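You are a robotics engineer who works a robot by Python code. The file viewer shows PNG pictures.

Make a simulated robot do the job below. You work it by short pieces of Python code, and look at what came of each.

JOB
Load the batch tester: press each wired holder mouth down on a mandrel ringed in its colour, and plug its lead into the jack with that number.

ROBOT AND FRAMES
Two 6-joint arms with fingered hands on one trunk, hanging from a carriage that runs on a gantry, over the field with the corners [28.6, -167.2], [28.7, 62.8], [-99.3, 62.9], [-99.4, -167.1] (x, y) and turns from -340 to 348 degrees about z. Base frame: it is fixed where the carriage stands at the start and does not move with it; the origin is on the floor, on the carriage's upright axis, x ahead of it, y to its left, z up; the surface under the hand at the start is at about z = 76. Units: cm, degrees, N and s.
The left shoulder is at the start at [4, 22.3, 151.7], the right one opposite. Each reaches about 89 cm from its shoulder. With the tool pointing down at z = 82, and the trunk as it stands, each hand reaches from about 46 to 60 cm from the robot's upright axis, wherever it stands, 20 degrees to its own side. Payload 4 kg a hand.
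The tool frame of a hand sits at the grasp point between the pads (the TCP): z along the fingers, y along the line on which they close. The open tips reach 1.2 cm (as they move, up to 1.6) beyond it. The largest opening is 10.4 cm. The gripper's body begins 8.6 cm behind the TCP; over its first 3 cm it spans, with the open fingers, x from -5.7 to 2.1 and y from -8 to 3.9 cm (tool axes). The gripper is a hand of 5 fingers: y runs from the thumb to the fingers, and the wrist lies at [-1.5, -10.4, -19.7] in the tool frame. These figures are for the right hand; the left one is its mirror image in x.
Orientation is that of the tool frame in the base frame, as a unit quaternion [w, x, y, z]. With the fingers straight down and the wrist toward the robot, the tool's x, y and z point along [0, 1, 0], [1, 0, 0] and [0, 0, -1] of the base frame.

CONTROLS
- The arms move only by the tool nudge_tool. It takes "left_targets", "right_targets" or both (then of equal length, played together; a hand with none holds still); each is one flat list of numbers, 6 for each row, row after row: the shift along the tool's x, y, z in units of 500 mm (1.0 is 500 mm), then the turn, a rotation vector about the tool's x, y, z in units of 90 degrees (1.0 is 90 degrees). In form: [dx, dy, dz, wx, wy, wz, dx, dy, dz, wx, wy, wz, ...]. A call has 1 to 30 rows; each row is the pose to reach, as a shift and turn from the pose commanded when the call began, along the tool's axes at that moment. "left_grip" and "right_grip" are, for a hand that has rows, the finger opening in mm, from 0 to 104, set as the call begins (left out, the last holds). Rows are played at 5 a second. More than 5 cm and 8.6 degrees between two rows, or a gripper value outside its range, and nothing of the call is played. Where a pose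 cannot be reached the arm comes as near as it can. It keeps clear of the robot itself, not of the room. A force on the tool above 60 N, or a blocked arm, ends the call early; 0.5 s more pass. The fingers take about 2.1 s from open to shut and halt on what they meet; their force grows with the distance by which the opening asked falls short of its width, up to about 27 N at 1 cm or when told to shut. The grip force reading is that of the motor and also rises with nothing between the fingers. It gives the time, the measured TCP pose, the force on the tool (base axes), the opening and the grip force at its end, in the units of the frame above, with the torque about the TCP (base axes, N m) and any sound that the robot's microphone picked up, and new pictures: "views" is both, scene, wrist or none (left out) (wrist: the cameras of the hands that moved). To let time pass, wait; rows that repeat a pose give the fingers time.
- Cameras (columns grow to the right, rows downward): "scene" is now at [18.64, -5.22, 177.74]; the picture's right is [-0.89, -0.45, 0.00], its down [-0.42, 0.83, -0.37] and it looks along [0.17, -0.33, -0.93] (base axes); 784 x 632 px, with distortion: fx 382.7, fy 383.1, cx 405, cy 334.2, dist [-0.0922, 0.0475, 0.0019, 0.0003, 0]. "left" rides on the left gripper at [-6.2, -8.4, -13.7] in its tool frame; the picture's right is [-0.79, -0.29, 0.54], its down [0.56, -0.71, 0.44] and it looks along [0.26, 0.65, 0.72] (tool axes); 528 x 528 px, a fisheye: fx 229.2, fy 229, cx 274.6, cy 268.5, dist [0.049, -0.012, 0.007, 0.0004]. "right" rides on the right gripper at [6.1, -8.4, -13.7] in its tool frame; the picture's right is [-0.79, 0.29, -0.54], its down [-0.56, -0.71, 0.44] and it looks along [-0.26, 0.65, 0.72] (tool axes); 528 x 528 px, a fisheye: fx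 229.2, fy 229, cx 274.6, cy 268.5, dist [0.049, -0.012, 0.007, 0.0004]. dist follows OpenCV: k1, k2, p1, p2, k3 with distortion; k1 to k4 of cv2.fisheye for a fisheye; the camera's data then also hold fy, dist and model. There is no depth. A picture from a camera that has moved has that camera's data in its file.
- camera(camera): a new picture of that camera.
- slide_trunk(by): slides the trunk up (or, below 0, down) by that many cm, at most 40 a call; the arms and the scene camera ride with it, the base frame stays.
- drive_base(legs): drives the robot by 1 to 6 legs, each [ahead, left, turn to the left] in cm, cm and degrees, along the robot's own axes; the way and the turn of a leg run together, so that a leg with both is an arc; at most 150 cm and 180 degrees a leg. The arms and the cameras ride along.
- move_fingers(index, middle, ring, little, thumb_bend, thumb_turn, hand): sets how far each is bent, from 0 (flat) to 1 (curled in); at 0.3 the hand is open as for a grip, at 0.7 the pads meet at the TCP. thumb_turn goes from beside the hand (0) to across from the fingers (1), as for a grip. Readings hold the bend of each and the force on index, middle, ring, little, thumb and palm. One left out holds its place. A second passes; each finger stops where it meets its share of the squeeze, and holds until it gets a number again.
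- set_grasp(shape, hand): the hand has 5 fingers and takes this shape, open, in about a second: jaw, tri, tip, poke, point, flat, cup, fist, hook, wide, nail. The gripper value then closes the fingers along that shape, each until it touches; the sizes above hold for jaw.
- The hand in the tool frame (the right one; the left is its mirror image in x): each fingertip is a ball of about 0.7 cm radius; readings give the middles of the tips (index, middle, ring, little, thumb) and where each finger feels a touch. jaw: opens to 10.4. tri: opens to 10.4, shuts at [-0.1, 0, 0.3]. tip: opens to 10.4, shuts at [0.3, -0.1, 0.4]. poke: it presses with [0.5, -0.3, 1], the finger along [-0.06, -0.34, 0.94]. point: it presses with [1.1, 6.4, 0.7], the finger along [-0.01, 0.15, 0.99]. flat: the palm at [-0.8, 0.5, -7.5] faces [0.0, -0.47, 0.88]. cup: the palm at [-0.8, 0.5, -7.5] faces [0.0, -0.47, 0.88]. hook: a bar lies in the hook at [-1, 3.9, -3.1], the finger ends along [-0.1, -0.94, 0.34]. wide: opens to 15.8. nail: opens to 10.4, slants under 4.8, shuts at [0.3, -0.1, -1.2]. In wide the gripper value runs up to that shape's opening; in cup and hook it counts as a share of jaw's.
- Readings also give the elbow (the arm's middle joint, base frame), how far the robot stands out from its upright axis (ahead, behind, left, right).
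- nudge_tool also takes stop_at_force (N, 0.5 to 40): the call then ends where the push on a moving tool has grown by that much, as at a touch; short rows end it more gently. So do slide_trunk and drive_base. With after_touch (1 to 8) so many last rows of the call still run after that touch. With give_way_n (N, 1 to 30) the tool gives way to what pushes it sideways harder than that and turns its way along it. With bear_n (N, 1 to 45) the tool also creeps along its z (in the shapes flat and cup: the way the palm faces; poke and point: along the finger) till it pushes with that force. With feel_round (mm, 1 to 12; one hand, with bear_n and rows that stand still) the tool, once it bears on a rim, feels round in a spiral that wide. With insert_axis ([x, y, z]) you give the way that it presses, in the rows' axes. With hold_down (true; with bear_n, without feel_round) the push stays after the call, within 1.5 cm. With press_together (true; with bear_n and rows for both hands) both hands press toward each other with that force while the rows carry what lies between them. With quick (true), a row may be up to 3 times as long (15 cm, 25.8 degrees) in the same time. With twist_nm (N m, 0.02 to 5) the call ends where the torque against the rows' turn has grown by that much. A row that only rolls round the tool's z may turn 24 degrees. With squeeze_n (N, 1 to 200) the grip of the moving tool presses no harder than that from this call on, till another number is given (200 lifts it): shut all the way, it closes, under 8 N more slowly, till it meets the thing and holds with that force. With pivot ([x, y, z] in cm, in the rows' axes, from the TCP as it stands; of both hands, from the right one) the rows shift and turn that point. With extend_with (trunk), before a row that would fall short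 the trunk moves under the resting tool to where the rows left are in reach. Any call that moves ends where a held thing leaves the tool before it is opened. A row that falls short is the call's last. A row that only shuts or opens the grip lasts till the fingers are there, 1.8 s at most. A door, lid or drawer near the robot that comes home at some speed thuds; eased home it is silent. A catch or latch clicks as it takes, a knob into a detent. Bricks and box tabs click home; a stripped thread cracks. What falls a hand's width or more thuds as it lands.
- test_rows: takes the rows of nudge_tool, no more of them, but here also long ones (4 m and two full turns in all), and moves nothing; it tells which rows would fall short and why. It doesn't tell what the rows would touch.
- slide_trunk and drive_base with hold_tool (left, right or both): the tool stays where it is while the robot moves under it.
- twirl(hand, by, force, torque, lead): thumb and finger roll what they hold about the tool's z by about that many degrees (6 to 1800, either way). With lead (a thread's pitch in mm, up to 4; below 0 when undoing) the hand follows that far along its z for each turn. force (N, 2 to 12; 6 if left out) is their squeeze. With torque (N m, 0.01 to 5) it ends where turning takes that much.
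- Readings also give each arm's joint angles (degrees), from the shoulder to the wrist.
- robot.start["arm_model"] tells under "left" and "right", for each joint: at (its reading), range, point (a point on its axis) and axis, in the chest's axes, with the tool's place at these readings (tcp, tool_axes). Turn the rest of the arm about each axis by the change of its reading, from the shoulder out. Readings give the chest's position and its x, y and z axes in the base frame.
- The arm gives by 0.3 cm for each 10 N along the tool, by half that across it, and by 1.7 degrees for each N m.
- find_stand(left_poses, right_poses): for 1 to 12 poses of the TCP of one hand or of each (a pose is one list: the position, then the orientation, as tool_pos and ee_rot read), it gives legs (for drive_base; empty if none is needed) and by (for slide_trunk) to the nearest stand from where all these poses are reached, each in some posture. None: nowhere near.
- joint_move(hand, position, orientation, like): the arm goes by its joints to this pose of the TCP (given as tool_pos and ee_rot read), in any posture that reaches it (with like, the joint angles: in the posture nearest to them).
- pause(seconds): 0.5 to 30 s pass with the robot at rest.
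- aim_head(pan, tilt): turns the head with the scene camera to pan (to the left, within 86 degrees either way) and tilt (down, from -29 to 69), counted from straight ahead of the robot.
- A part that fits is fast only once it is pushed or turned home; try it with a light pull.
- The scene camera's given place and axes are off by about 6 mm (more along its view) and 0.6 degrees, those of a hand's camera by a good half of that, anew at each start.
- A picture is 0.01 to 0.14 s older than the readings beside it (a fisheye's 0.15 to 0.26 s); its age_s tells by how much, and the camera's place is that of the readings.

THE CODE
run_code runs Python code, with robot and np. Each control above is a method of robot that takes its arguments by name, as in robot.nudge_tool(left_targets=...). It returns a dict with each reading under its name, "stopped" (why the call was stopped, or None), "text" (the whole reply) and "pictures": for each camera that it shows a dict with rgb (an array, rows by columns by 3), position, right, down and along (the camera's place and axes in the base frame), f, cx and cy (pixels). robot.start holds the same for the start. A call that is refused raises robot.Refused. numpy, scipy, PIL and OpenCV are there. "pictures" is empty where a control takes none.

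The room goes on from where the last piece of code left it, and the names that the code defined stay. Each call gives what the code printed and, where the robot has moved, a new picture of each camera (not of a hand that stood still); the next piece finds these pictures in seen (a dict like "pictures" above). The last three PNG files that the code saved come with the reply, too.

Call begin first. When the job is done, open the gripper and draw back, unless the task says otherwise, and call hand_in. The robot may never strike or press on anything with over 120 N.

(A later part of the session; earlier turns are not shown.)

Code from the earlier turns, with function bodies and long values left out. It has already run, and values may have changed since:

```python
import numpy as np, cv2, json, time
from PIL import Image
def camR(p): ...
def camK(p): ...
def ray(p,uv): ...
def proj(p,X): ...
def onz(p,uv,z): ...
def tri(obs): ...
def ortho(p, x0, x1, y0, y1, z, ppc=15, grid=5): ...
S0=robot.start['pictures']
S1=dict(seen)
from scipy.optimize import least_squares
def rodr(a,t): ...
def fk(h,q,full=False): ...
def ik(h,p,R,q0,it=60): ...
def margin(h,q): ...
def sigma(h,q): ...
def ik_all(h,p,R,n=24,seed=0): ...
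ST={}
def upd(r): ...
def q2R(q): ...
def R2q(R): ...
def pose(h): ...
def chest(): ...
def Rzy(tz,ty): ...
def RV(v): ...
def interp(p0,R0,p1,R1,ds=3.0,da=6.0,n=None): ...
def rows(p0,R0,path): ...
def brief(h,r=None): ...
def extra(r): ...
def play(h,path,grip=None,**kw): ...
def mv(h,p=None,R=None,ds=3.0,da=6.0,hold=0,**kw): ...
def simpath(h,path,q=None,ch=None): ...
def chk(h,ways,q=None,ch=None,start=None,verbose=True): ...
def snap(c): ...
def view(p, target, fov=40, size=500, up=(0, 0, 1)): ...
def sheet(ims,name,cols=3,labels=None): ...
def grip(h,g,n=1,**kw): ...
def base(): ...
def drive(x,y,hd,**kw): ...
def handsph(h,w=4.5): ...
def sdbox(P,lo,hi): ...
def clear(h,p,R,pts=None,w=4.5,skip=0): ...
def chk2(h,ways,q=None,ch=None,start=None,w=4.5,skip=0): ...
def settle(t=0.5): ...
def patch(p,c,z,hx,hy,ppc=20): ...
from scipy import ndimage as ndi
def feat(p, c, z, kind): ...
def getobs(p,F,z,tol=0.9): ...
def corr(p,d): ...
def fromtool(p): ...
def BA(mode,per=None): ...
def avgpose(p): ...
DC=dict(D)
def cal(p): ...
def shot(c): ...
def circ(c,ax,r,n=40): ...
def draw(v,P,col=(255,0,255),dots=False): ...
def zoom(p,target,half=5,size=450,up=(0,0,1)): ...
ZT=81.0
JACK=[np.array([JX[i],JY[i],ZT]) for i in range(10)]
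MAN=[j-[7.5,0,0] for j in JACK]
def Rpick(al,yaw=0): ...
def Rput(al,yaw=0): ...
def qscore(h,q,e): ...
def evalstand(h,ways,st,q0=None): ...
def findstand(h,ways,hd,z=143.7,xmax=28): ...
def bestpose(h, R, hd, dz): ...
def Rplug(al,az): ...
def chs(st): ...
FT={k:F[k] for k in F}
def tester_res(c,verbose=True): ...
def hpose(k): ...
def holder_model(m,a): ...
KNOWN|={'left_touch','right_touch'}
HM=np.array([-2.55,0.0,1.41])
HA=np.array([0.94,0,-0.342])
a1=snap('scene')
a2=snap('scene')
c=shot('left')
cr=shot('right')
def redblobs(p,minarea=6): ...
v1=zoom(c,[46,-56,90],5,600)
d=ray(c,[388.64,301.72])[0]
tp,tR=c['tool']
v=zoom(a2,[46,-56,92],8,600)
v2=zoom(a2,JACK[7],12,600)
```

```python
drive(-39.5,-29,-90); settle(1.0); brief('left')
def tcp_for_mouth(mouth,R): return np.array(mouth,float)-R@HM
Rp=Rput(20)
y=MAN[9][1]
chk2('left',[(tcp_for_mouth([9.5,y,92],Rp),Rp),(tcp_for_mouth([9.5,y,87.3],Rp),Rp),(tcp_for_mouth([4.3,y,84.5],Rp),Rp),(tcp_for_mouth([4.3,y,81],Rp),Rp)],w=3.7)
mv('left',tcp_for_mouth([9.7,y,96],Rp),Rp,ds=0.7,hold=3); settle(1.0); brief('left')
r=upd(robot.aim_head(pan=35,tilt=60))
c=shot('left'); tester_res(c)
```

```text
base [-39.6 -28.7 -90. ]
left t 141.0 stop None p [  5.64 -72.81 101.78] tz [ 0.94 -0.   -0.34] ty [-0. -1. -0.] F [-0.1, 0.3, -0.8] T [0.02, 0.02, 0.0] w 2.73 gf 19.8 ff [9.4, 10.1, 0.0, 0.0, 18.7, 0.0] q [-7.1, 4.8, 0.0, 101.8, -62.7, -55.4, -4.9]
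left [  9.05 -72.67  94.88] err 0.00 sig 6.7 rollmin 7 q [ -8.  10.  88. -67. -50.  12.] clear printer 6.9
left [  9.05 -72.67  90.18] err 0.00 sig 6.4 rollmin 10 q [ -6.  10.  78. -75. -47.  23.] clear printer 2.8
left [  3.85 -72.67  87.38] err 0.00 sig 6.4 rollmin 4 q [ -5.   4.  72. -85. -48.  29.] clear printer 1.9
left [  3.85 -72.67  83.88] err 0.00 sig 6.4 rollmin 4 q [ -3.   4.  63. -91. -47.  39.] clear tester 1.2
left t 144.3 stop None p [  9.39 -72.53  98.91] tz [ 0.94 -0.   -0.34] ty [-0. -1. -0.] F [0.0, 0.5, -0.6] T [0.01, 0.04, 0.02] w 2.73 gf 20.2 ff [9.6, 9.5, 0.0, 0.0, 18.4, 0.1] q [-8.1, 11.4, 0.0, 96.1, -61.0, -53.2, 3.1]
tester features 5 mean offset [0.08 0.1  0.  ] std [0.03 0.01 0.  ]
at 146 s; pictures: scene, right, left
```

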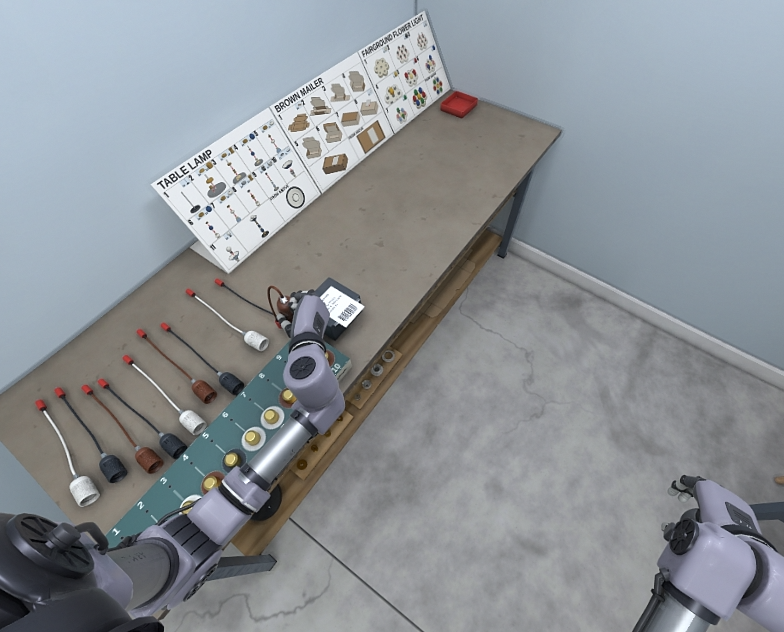

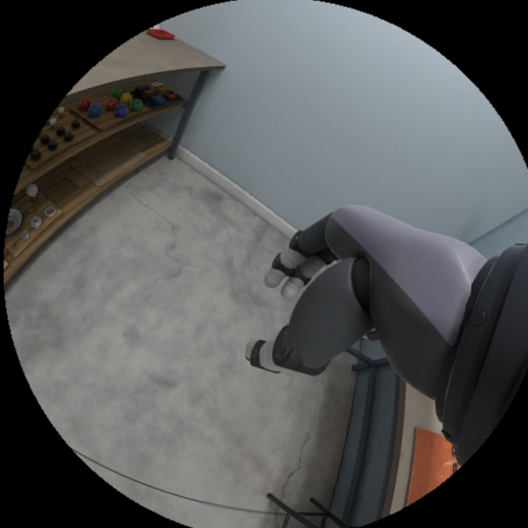

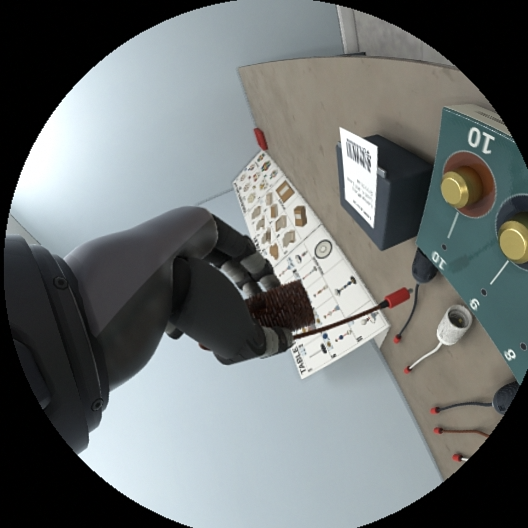

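```python
def nearblob(p,uv,minarea=15):
    B=redblobs(p,minarea); 
    return min(B,key=lambda b:np.linalg.norm(b[0]-uv)) if B else None
for k in range(6):
    c=shot('left'); print(ST['time_s'],nearblob(c,[397,297])); settle(0.7)
a2=snap('scene'); print(redblobs(a2,3))
sheet([zoom(a2,[14,-72,92],14,600),zoom(c,[15,-72,92],12,600)],'a.png',2)
```

```text
145.5 (array([397.13, 297.19]), 262)
146.2 (array([397.1 , 297.19]), 261)
146.9 (array([397.12, 297.15]), 260)
147.6 (array([397.09, 297.21]), 261)
148.3 (array([397.09, 297.21]), 261)
149.0 (array([397.19, 297.15]), 258)
[(array([413.75,  71.75]), 4), (array([405.6,  74.8]), 5), (array([423.44,  94.22]), 9), (array([458.75, 103.78]), 597), (array([414.  ,  98.25]), 8), (array([218.24, 281.69]), 29), (array([189.5, 292. ]), 28), (array([164.36, 326.17]), 36), (array([278. , 324.5]), 6), (array([140.67, 332.64]), 36), (array([126.85, 358.98]), 40), (array([102.12, 382.62]), 48), (array([ 86.12, 388.62]), 48), (array([ 58.96, 391.52]), 54), (array([ 40.02, 403.93]), 60)]
at 150 s; pictures: scene, a.png
```

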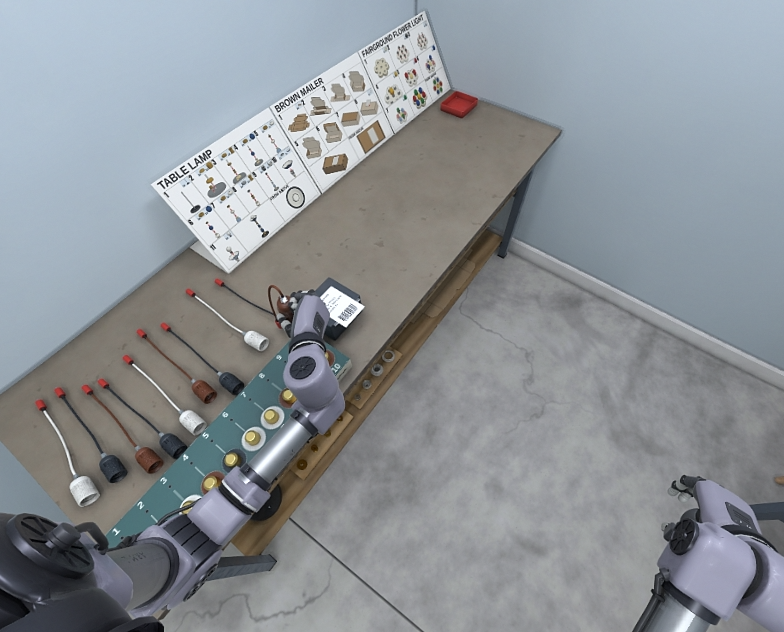

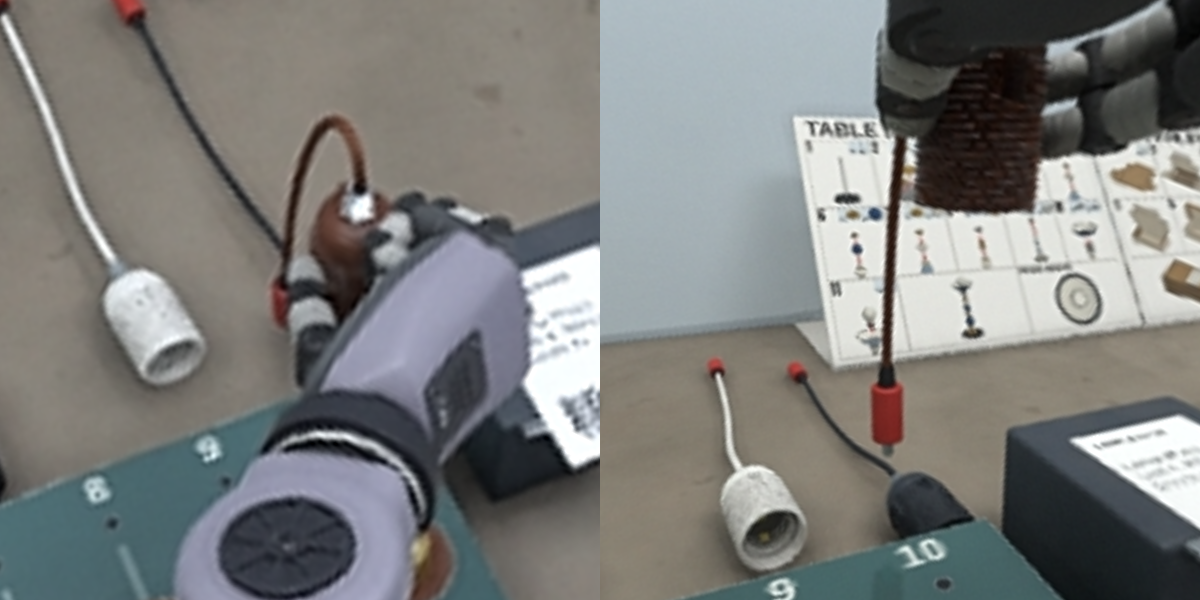

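```python
def getobs(p,F,z,tol=0.9,dmax=45,kinds='jbf'):
    o={}
    for k,c in F.items():
        if k[0] not in kinds: continue
        X=np.array([c[0],c[1],z]); v=p['position']-X; dist=np.linalg.norm(v)
        if v[2]/dist<0.42 or dist>dmax: continue
        f=feat(p,c,z,'j' if k[0]=='j' else 'd')
        if f is not None and np.linalg.norm(f-np.array(c[:2]))<tol: o[k]=proj(p,[f[0],f[1],z])[0]
    return o
SP=[dict(S0['scene']),dict(S1['scene']),a1,a2]
d0=np.array([0,0,0,-0.45,-0.15,0.])
for trial in ([0,0,0,0.45,0.15,0.],[0,0,0,-0.45,-0.15,0.],[0,0,0,-0.45,0.15,0.],[0,0,0,0.45,-0.15,0.]):
    print(trial,proj(corr(a1,np.array(trial)),JACK[7])-proj(a1,JACK[7]),[len(getobs(corr(p,np.array(trial)),FT,ZT,0.9,130)) for p in SP])
```

```text
[0, 0, 0, 0.45, 0.15, 0.0] [[-1.03  3.04]] [0, 0, 0, 0]
[0, 0, 0, -0.45, -0.15, 0.0] [[ 1.03 -3.04]] [18, 27, 30, 16]
[0, 0, 0, -0.45, 0.15, 0.0] [[-0.98 -3.02]] [6, 20, 28, 16]
[0, 0, 0, 0.45, -0.15, 0.0] [[0.98 3.03]] [0, 0, 0, 0]
at 150 s; pictures: none, as the robot has not moved
```

```python
d0=np.array([0,0,0,-0.45,-0.15,0.])
for it in range(2):
    SO=[(p,getobs(corr(p,d0),FT,ZT,0.9,130)) for p in SP]
    def res(d): return np.concatenate([(proj(corr(p,d),[np.r_[FT[k][:2],ZT] for k in o])-np.array(list(o.values()))).ravel()/0.4 for p,o in SO]+[d/0.6])
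    s=least_squares(res,d0,loss='soft_l1'); d0=s.x; print(d0,np.sqrt(np.mean(s.fun[:-6]**2))*0.4,[len(o) for p,o in SO])
DC['scene']=d0
def cal(p): return corr(avgpose(p),DC[p['cam']]) if p['cam']!='scene' else corr(p,DC['scene'])
sc=cal(a2)
d=ray(c,[397.1,297.2])[0]
v=zoom(sc,[15,-72,88],8,600)
for x in(14,15,16,17,18,19):
    t=(x-c['position'][0])/d[0]; X=c['position']+t*d; print(X,t); draw(v,X,(0,255,255))
Image.fromarray(v['rgb']).save('a.png')
```

```text
[ 0.25 -0.05  0.88 -0.55 -0.23 -0.16] 0.15943570850577907 [18, 27, 30, 16]
[ 0.26 -0.05  0.88 -0.55 -0.24 -0.16] 0.16223436781471734 [19, 27, 30, 16]
[ 14.   -71.02  87.71] 23.1185594234383
[ 15.   -71.41  87.21] 24.29969704255741
[ 16.   -71.79  86.71] 25.480834661676514
[ 17.   -72.17  86.22] 26.66197228079562
[ 18.   -72.56  85.72] 27.84310989991473
[ 19.   -72.94  85.22] 29.024247519033835
at 150 s; pictures: a.png
```

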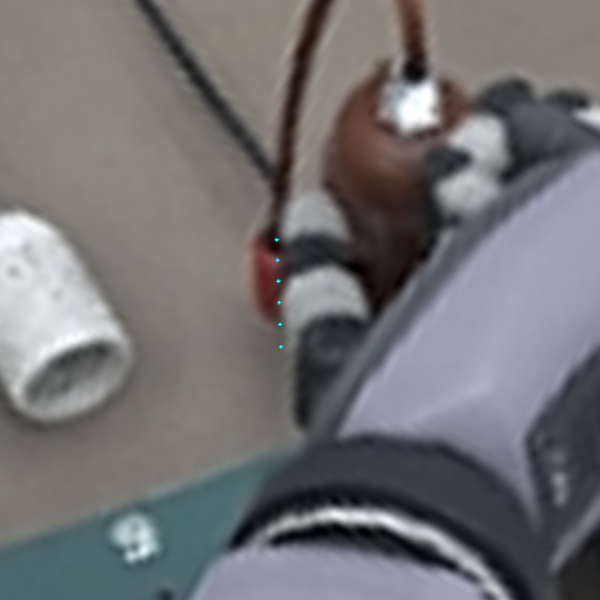

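```python
mv('left',tcp_for_mouth([9.7,y,88.0],Rp),Rp,ds=0.7,hold=2); brief('left')
c1=shot('left')
r=mv('left',tcp_for_mouth([MAN[9][0],y,84.3],Rp),Rp,ds=0.5,hold=2,stop_at_force=8); brief('left'); settle()
c=shot('left'); sc=shot('scene')
def show_hold(c,i,size=600):
    tp,tR=c['tool']; v=zoom(c,MAN[i]+[0,0,3],5,size)
    for P in holder_model(tp+tR@HM,tR@HA)[:2]: draw(v,P,(0,255,255),True)
    draw(v,circ(MAN[i]+[0,0,2.3],[0,0,1],1.0,20),(255,0,255),True); draw(v,circ(MAN[i],[0,0,1],2.7),(255,0,255),True)
    return v
sheet([zoom(c1,[13,-72,86],12,600),show_hold(c,9),zoom(sc,[14,-72,82],12,600)],'a.png',3)
```

```text
left t 153.3 stop None p [  9.27 -72.65  91.05] tz [ 0.94  0.01 -0.35] ty [ 0.01 -1.    0.  ] F [0.0, -0.5, -0.6] T [-0.02, 0.04, -0.04] w 2.75 gf 20.3 ff [9.7, 10.2, 0.1, 0.1, 19.1, 0.0] q [-6.6, 10.5, 0.0, 79.6, -72.8, -47.4, 21.0]
left t 156.8 stop None p [  3.72 -72.72  87.09] tz [ 0.94  0.01 -0.35] ty [ 0.01 -1.    0.  ] F [-0.8, 0.1, -0.4] T [0.02, 0.03, 0.02] w 2.74 gf 20.5 ff [9.7, 9.8, 0.0, 0.0, 19.1, 0.0] q [-5.3, 3.6, 0.0, 72.0, -85.4, -47.7, 29.8]
at 158 s; pictures: scene, left, a.png
```

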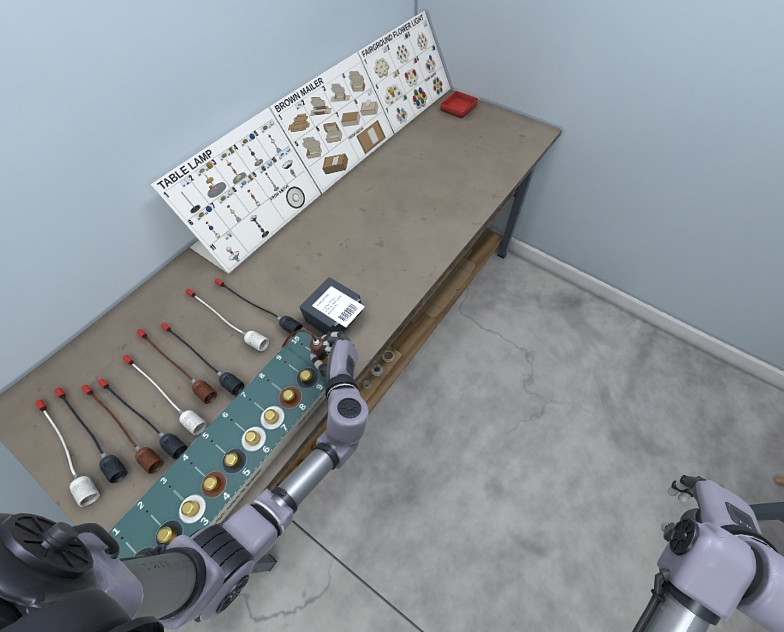

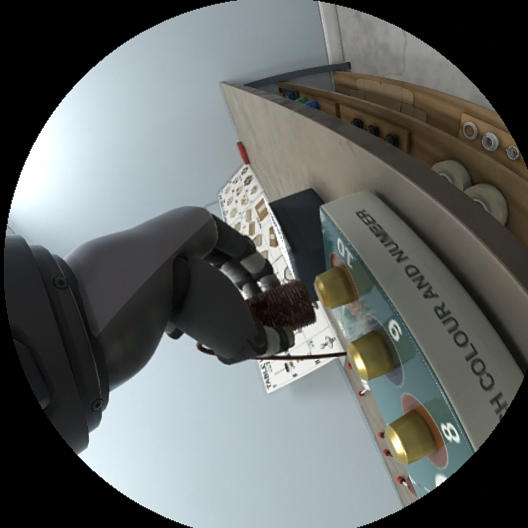

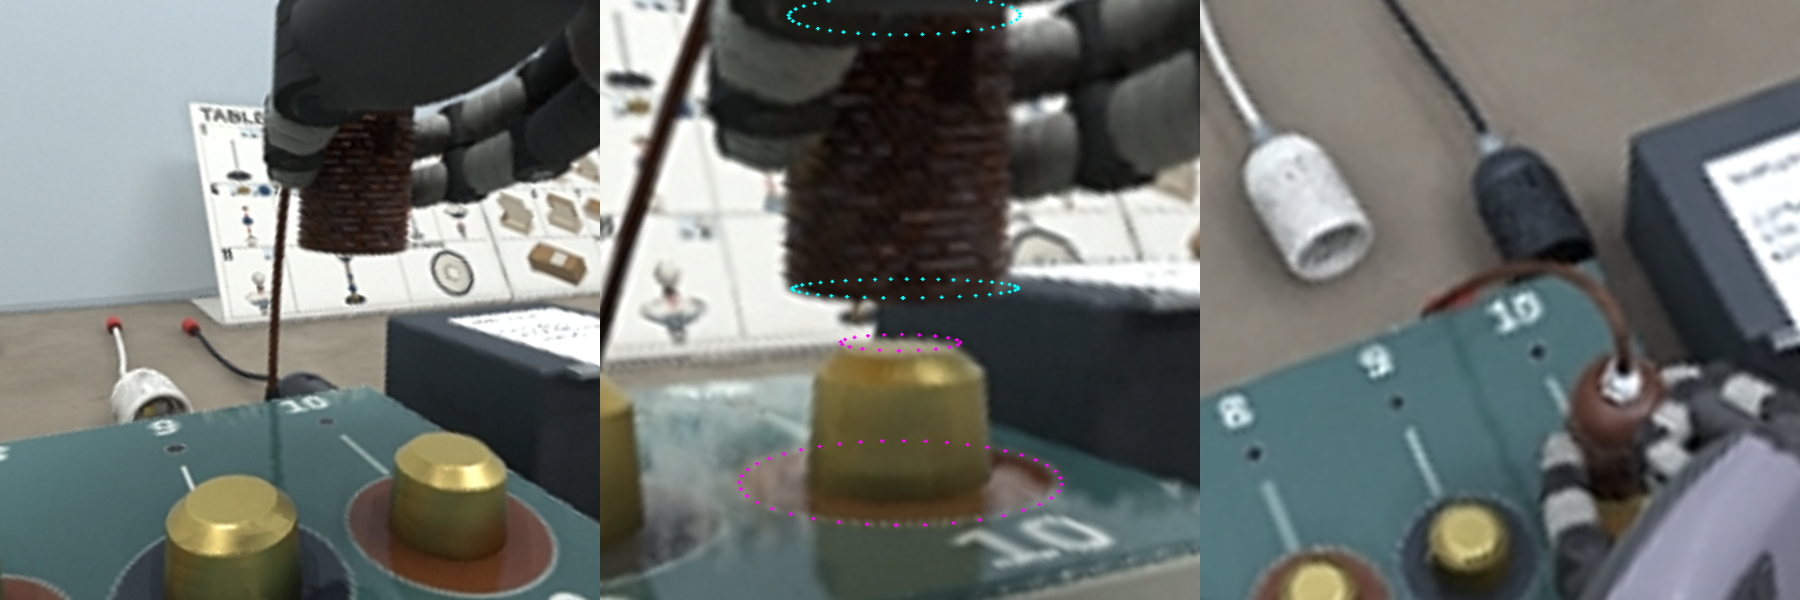

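```python
mv('left',tcp_for_mouth([8,y,90],Rp),Rp,ds=0.7)
mv('left',tcp_for_mouth([12,y,96],Rp),Rp,ds=0.7)
chk2('left',[(tcp_for_mouth([18,y,96],Rp),Rp),(tcp_for_mouth([18,y,87],Rp),Rp)],w=3.7)
mv('left',tcp_for_mouth([18,y,94],Rp),Rp,ds=0.7,hold=3); settle(1.0); brief('left')
c=shot('left'); sc=shot('scene')
def hang_est(c):
    tp,tR=c['tool']; mouth=tp+tR@HM
    b=nearblob(c,proj(c,mouth+[7.5,0,-10])[0],100)
    d=ray(c,b[0])[0]; dist=26.9*np.sqrt(260/b[1]); X=c['position']+dist*d
    return X,X-mouth,b
X,rel,b=hang_est(c); print(X,rel,b)
v=zoom(sc,X,10,600); draw(v,X,(0,255,255))
sheet([v,zoom(c,X+[0,0,3],12,600)],'a.png',2)
```

```text
left [ 17.55 -72.67  98.88] err 0.00 sig 7.0 rollmin 18 q [ -8.  25.  91. -51. -51.   9.] clear printer 10.7
left [ 17.55 -72.67  89.88] err 0.00 sig 5.7 rollmin 21 q [ -5.  21.  71. -69. -42.  29.] clear printer 2.6
left t 166.9 stop None p [ 17.58 -72.47  96.86] tz [ 0.94  0.   -0.34] ty [ 0. -1. -0.] F [-0.1, 0.4, -0.5] T [-0.02, 0.03, 0.0] w 2.8 gf 21.7 ff [10.5, 10.5, 0.1, 0.1, 20.0, 0.0] q [-8.5, 23.7, 0.0, 87.6, -54.3, -49.4, 12.8]
[ 24.76 -72.15  83.93] [  6.72   0.31 -10.05] (array([398.43, 294.05]), 269)
at 167 s; pictures: scene, left, a.png
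```

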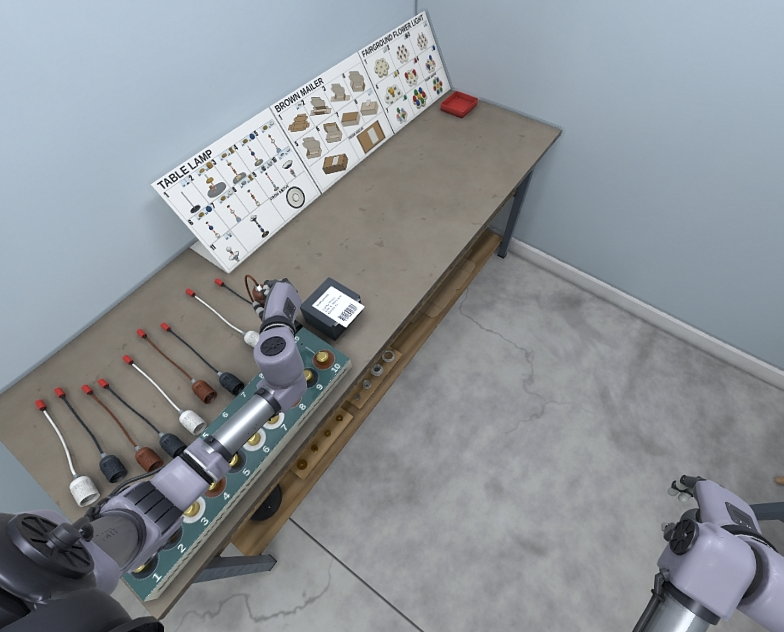

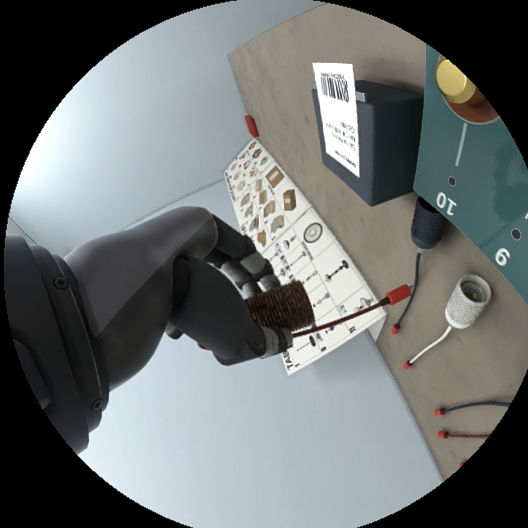

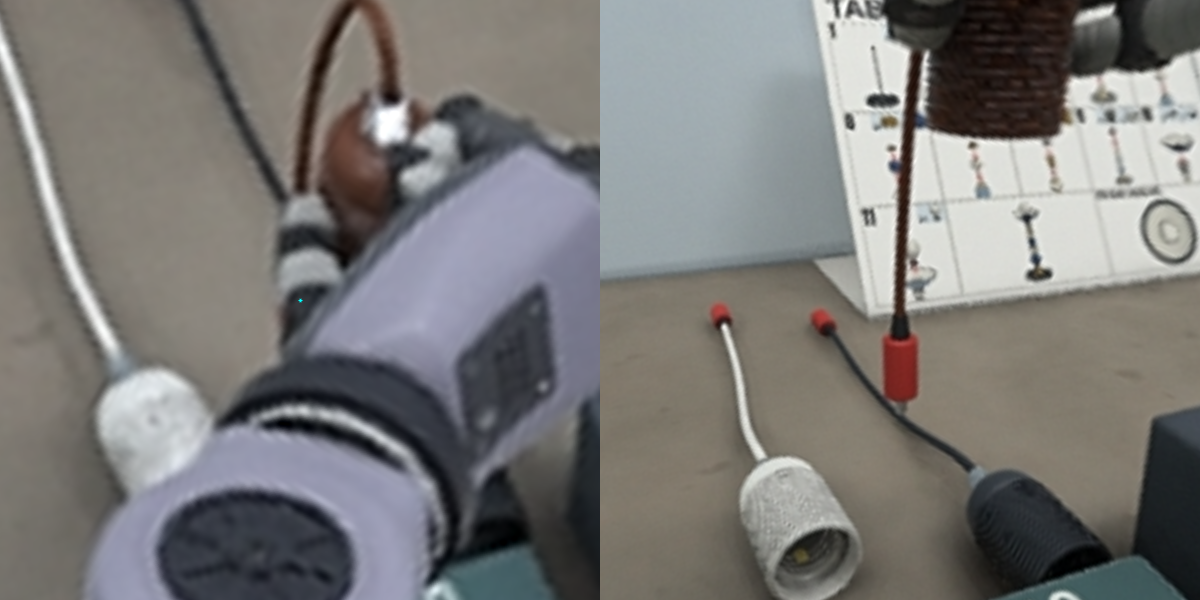

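```python
yl=-71.9
mv('left',tcp_for_mouth([18.5,yl,88.2],Rp),Rp,ds=0.6,hold=2)
ims=[]
for m_ in([15,yl,86.8],[10,yl,85.3],[MAN[9][0],y,84.0]):
    r=mv('left',tcp_for_mouth(m_,Rp),Rp,ds=0.5,hold=1,stop_at_force=8)
    if r['stopped']: break
    ims.append(zoom(shot('scene'),[17,-72,81],13,600))
brief('left'); c=shot('left')
sheet(ims+[show_hold(c,9)],'a.png',2)
```

```text
left t 177.5 stop None p [  3.71 -72.77  86.95] tz [ 0.94  0.   -0.34] ty [ 0.   -1.    0.01] F [-0.7, 0.4, 0.0] T [0.0, 0.03, 0.0] w 2.73 gf 21.2 ff [9.8, 9.0, 0.1, 0.0, 18.2, 0.0] q [-4.9, 3.5, 0.0, 71.3, -86.0, -47.7, 30.4]
at 178 s; pictures: scene, left, a.png
```

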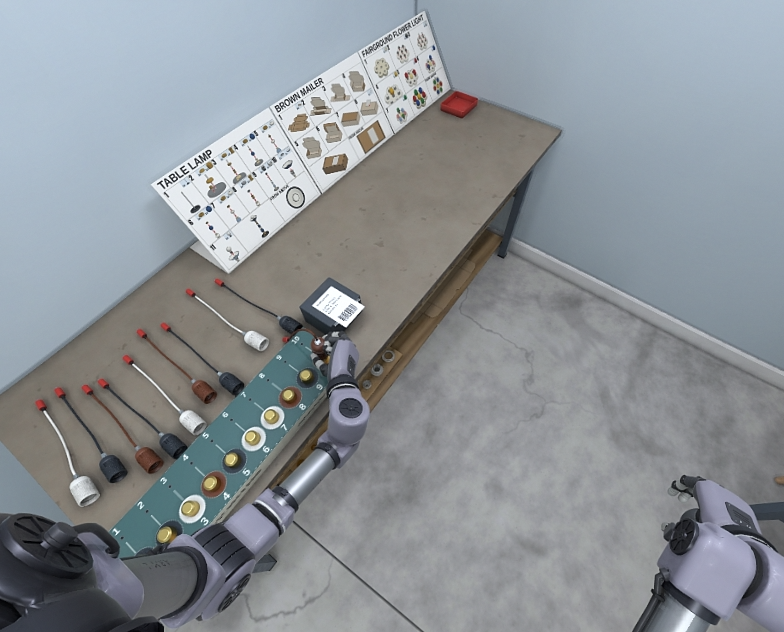

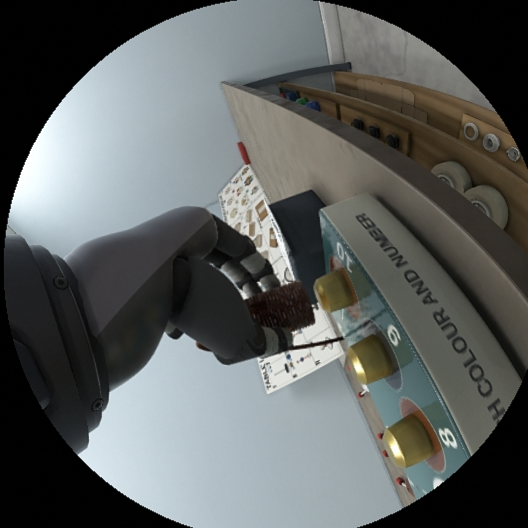

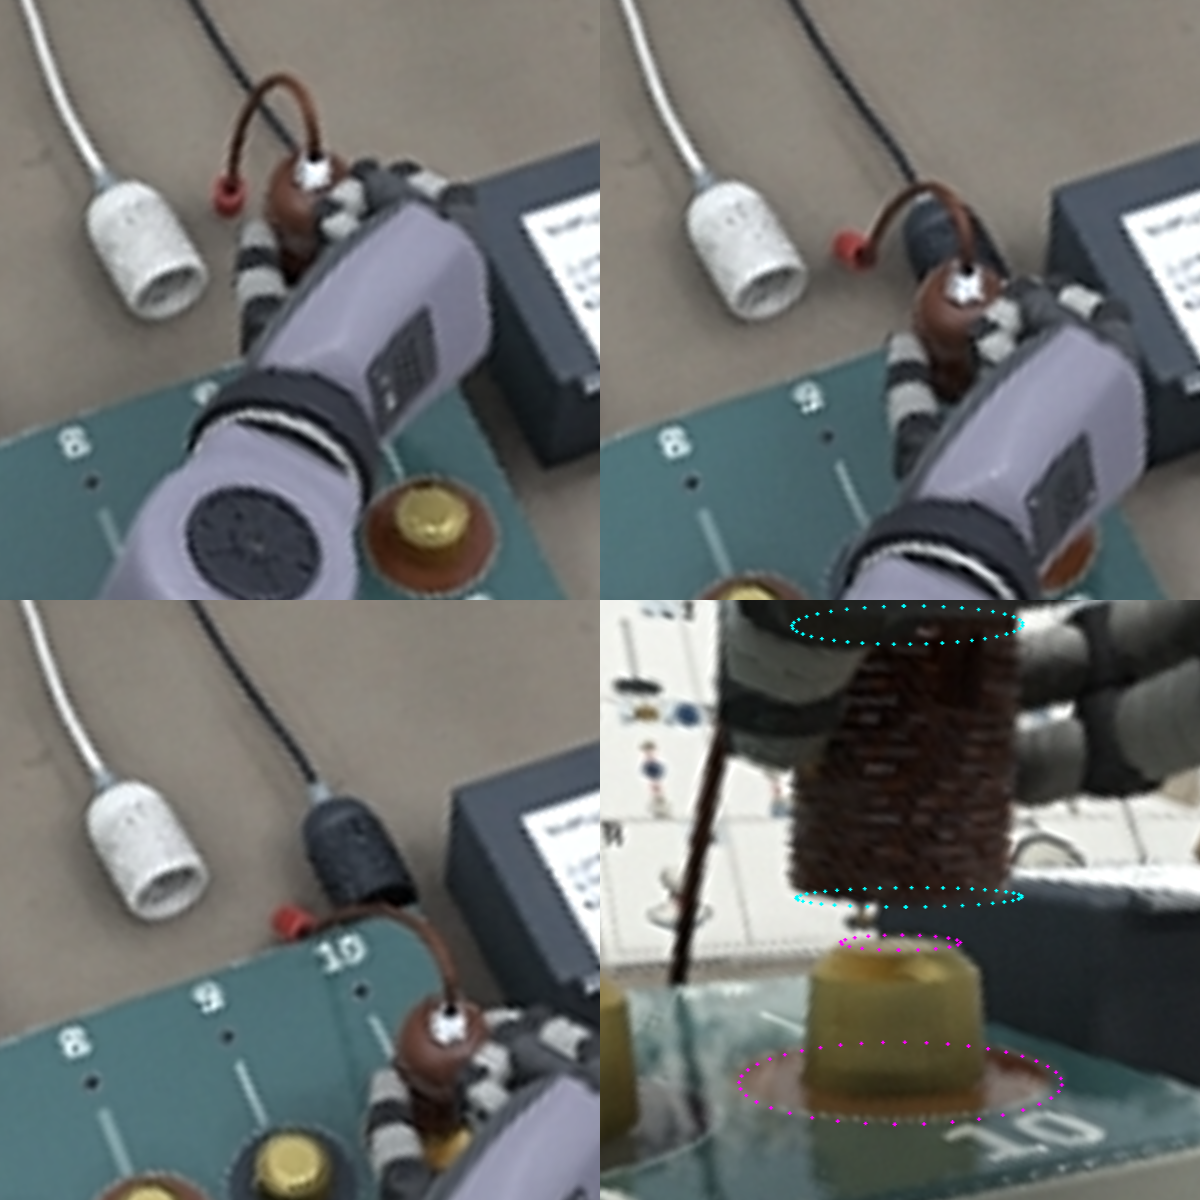

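```python
def rel(h,d,n=None,ds=0.5,hold=0,rv=None,**kw):
    # relative move in base axes from the commanded pose
    p0,R0=pose(h); d=np.array(d,float); R1=R0 if rv is None else RV(rv)@R0
    path=interp(p0,R0,p0+d,R1,ds,3.0,n); path+=[path[-1]]*hold
    return play(h,path,**kw)
def mouth(): tp,tR=pose('left'); return tp+tR@HM
def fl(h='left'): return ST.get(h+'_mean force')
rel('left',[0.03,0.1,0],hold=1)
for k in range(8):
    r=rel('left',[0,0,-0.4],ds=0.2,hold=3,stop_at_force=12)
    print(k,'mouth',mouth(),'F',ST['left_force'],r.get('left_mean force'),'T',ST['left_torque'],ST['left_finger forces'])
    if r['stopped'] or abs(ST['left_force'][2])>10: break
c=shot('left'); sc=shot('scene')
sheet([show_hold(c,9),zoom(sc,[14,-72,81],11,600)],'a.png',2)
```

```text
0 mouth [  4.24 -72.79  83.75] F [-0.4, -0.6, -0.1] [-0.11, 0.15, -0.3] T [0.01, 0.0, -0.02] [9.7, 9.1, 0.1, 0.0, 18.1, 0.0]
1 mouth [  4.2  -72.68  83.21] F [0.5, 0.3, -0.4] [0.08, -0.13, -0.6] T [-0.01, 0.04, 0.01] [9.8, 10.4, 0.0, 0.0, 19.5, 0.0]
2 mouth [  4.2  -72.64  82.91] F [-1.5, 0.3, -0.2] [-0.12, 0.18, 0.41] T [0.01, 0.03, -0.03] [10.1, 9.9, 0.0, 0.1, 19.2, 0.0]
3 mouth [  4.21 -72.66  82.37] F [-0.9, 0.3, -0.6] [-0.68, 1.01, -0.27] T [0.03, 0.01, -0.02] [10.5, 10.0, 0.1, 0.0, 20.3, 0.0]
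4 mouth [  4.04 -72.77  82.  ] F [-2.1, 0.6, 2.4] [-1.22, 1.0, 1.67] T [0.03, 0.04, -0.02] [11.0, 10.9, 0.0, 0.0, 21.6, 0.0]
5 mouth [  4.09 -72.57  81.66] F [-2.1, 0.0, 0.9] [-1.14, 0.41, 1.76] T [0.02, 0.06, -0.01] [10.9, 10.5, 0.0, 0.0, 21.2, 0.0]
6 mouth [  4.15 -72.69  81.42] F [-1.2, 3.0, 5.9] [-1.27, 2.16, 5.7] T [0.06, 0.04, -0.04] [9.8, 9.8, 0.0, 0.1, 20.4, 0.0]
   > heard snap
7 mouth [  4.22 -72.78  81.1 ] F [-1.9, 2.5, 6.0] [-1.53, 2.21, 6.13] T [0.06, 0.01, 0.0] [9.5, 9.2, 0.1, 0.0, 19.6, 0.0]
at 191 s; pictures: scene, left, a.png
```

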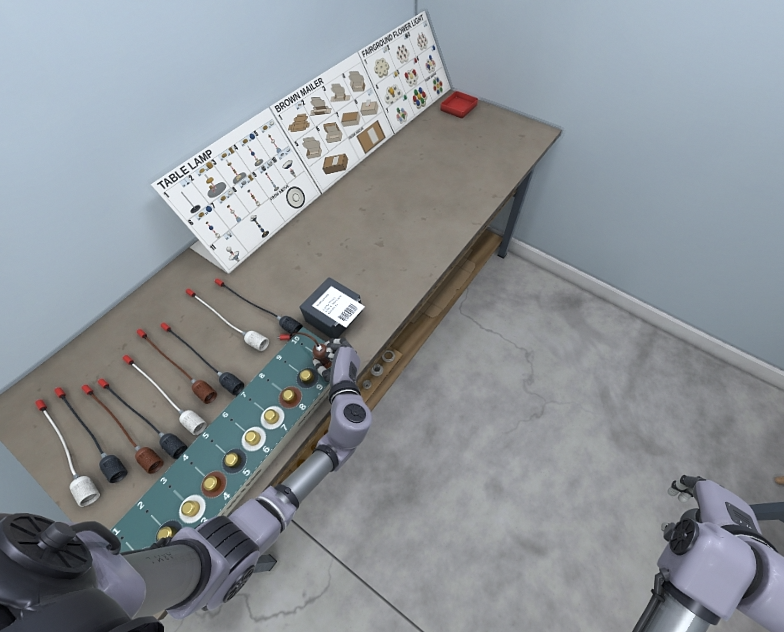

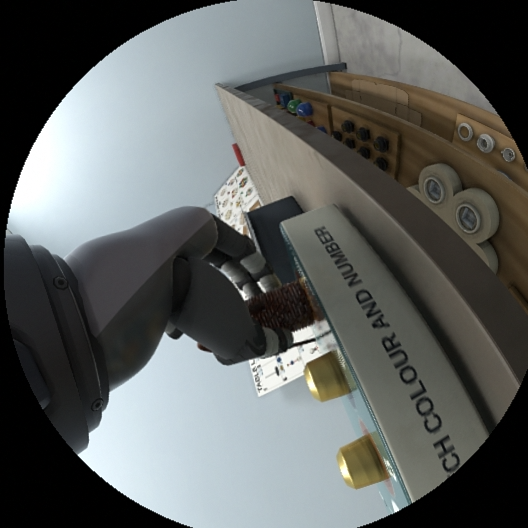

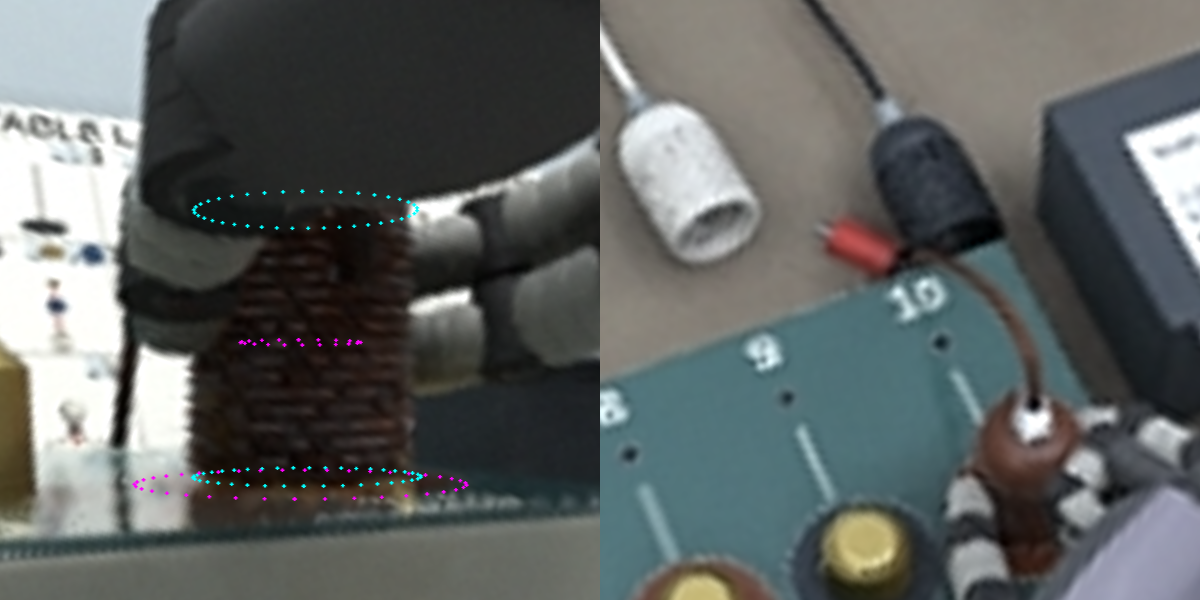

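```python
def step(h,d,hold=3,**kw):
    r=rel(h,d,n=1,hold=hold,**kw); p,_=pose(h)
    print('step',np.array(d),'tcp',p,'F',r.get(h+'_mean force',ST[h+'_force']),'T',ST[h+'_torque'],'ff',ST[h+'_finger forces']); return r
for k in range(3):
    r=step('left',[0,0,-0.15])
    if r['left_mean force'][2]>11: break
print(mouth())
for k in range(5):
    r=step('left',[0,0,0.2])
    if r['left_mean force'][2]<-2: break
print(mouth())
```

```text
step [ 0.    0.   -0.15] tcp [  3.62 -72.78  83.82] F [-1.64, 2.43, 6.86] T [0.07, 0.03, 0.04] ff [9.3, 9.7, 0.1, 0.0, 19.7, 0.1]
step [ 0.    0.   -0.15] tcp [  3.76 -72.7   83.75] F [-1.79, 3.01, 9.67] T [0.09, 0.05, 0.04] ff [10.0, 9.9, 0.0, 0.0, 21.0, 0.1]
step [ 0.    0.   -0.15] tcp [  3.71 -72.84  83.56] F [-2.13, 4.77, 13.68] T [0.03, 0.03, 0.06] ff [9.5, 10.0, 0.0, 0.0, 22.2, 0.1]
[  4.17 -72.85  80.68]
step [0.  0.  0.2] tcp [  3.8  -72.67  83.71] F [-1.43, 3.33, 8.25] T [0.06, 0.03, 0.08] ff [9.7, 9.8, 0.1, 0.0, 21.1, 0.0]
step [0.  0.  0.2] tcp [  3.81 -72.65  83.76] F [-0.63, 2.35, 5.29] T [0.12, 0.08, -0.04] ff [10.1, 10.5, 0.0, 0.0, 21.2, 0.1]
step [0.  0.  0.2] tcp [  3.8  -72.83  83.83] F [0.34, 1.1, 1.4] T [0.12, 0.1, -0.02] ff [10.3, 10.5, 0.0, 0.1, 19.1, 0.0]
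step [0.  0.  0.2] tcp [  3.75 -72.55  84.06] F [0.16, 0.45, -3.22] T [0.04, 0.08, -0.03] ff [10.7, 10.9, 0.0, 0.0, 20.6, 0.0]
[  4.18 -72.55  81.18]
at 200 s; pictures: scene
```

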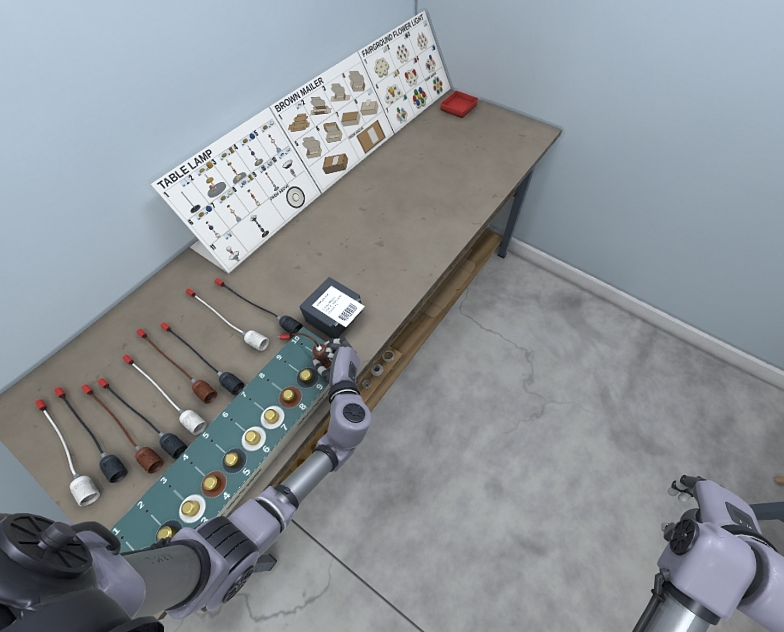

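```python
step('left',[0,0,-0.6]); step('left',[0,0,0.4])
grip('left',43,4); brief('left')
r=rel('left',[-6,0,2.2],ds=0.5,hold=1,stop_at_force=6); brief('left')
c=shot('left')
v=zoom(c,MAN[9]+[0,0,4],7,600)
for P in holder_model(MAN[9],[0,0,1]): draw(v,P,(0,255,255),True)
mv('left',[0,-72,102],Rput(20))
# view of the plug from above
drive(-12,-20,-90)
chk2('left',[([24,-76,95],Rpick(0))])
Image.fromarray(v['rgb']).save('a.png')
```

```text
step [ 0.   0.  -0.6] tcp [  3.81 -72.79  83.75] F [-1.02, 2.94, 4.8] T [0.0, 0.01, 0.05] ff [9.1, 10.5, 0.1, 0.0, 20.9, 0.0]
step [0.  0.  0.4] tcp [  3.75 -72.72  83.94] F [-0.18, 0.51, -0.77] T [0.08, 0.08, 0.06] ff [9.4, 10.6, 0.0, 0.0, 18.9, 0.0]
left t 204.5 stop None p [  3.82 -72.69  83.86] tz [ 0.94  0.   -0.34] ty [ 0.   -1.    0.01] F [-0.3, -0.4, 0.0] T [0.01, 0.0, -0.01] w 4.32 gf 0.1 ff [0.1, 0.1, 0.1, 0.1, 0.0, 0.1] q [-3.1, 4.1, 0.0, 63.2, -91.3, -47.2, 38.9]
left t 207.5 stop None p [ -2.15 -72.68  86.02] tz [ 0.94  0.   -0.34] ty [ 0.   -1.    0.01] F [0.5, -0.1, 0.6] T [-0.04, -0.01, 0.01] w 4.32 gf 0.1 ff [0.0, 0.0, 0.0, 0.1, 0.1, 0.1] q [-4.5, -3.3, 0.0, 69.0, -94.0, -50.0, 32.9]
base [-12.2 -20.1 -89.9]
left [ 24. -76.  95.] err 0.00 sig 7.4 rollmin -6 q [ 14.  15.  95.  15. -72.   1.] clear printer 8.5
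at 211 s; pictures: scene, right, left, a.png
```

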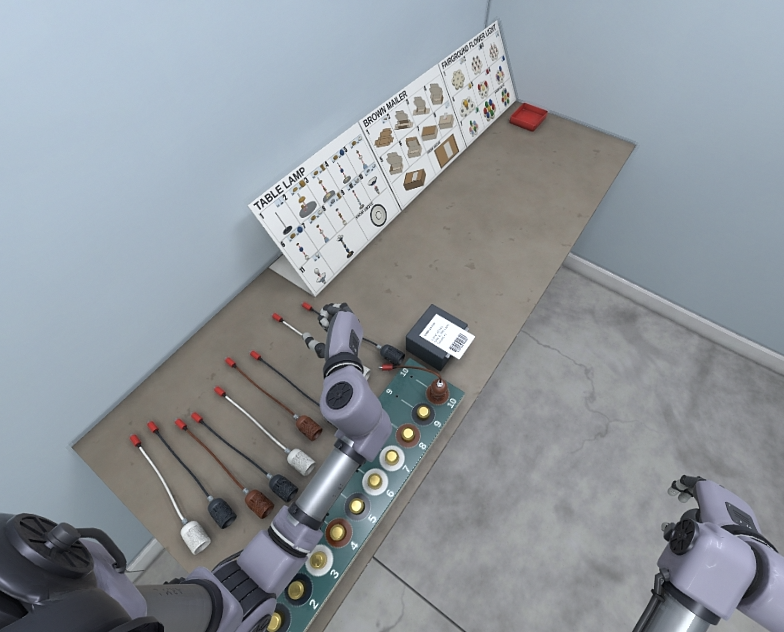

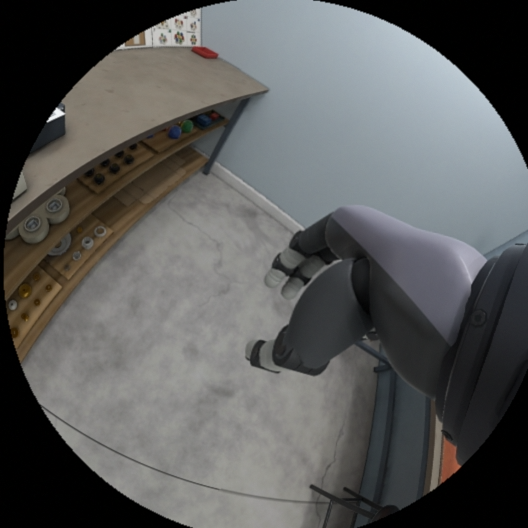

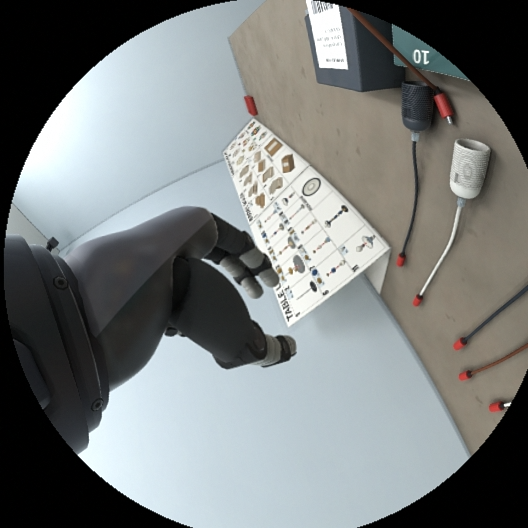

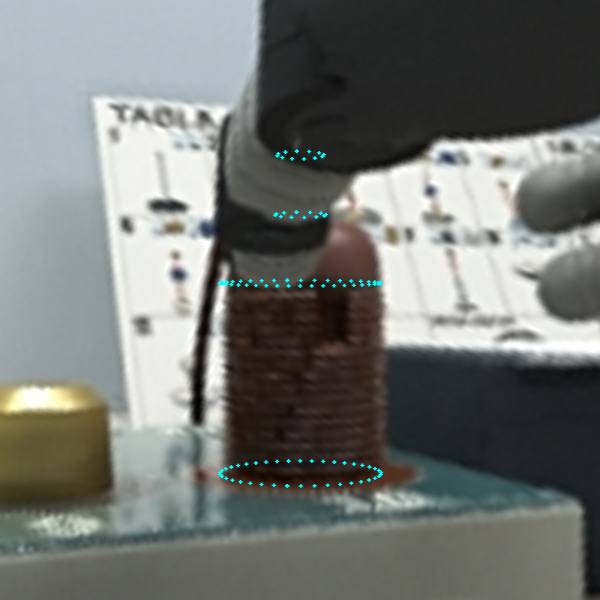

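```python
V=[shot('left')]
ways=[([24,-74,95],Rpick(0)),([24,-68,86],Rpick(0)),([28,-66,86],Rpick(20))]
chk2('left',ways)
for p,R in ways:
    mv('left',p,R,hold=1); settle(); V.append(shot('left'))
sheet([zoom(v,[18,-71,78],5,500) for v in V],'a.png',2)
```

```text
left [ 24. -74.  95.] err 0.00 sig 7.4 rollmin -6 q [ 11.  16.  99.  15. -72.   3.] clear printer 8.6
left [ 24. -68.  86.] err 0.00 sig 9.4 rollmin 16 q [ -1.  16.  97.  14. -58.   2.] clear printer 6.8
left [ 28. -66.  86.] err 0.00 sig 7.1 rollmin 21 q [ -5.  34.  92.  54. -50.   0.] clear table 8.5
at 219 s; pictures: scene, left, a.png
```

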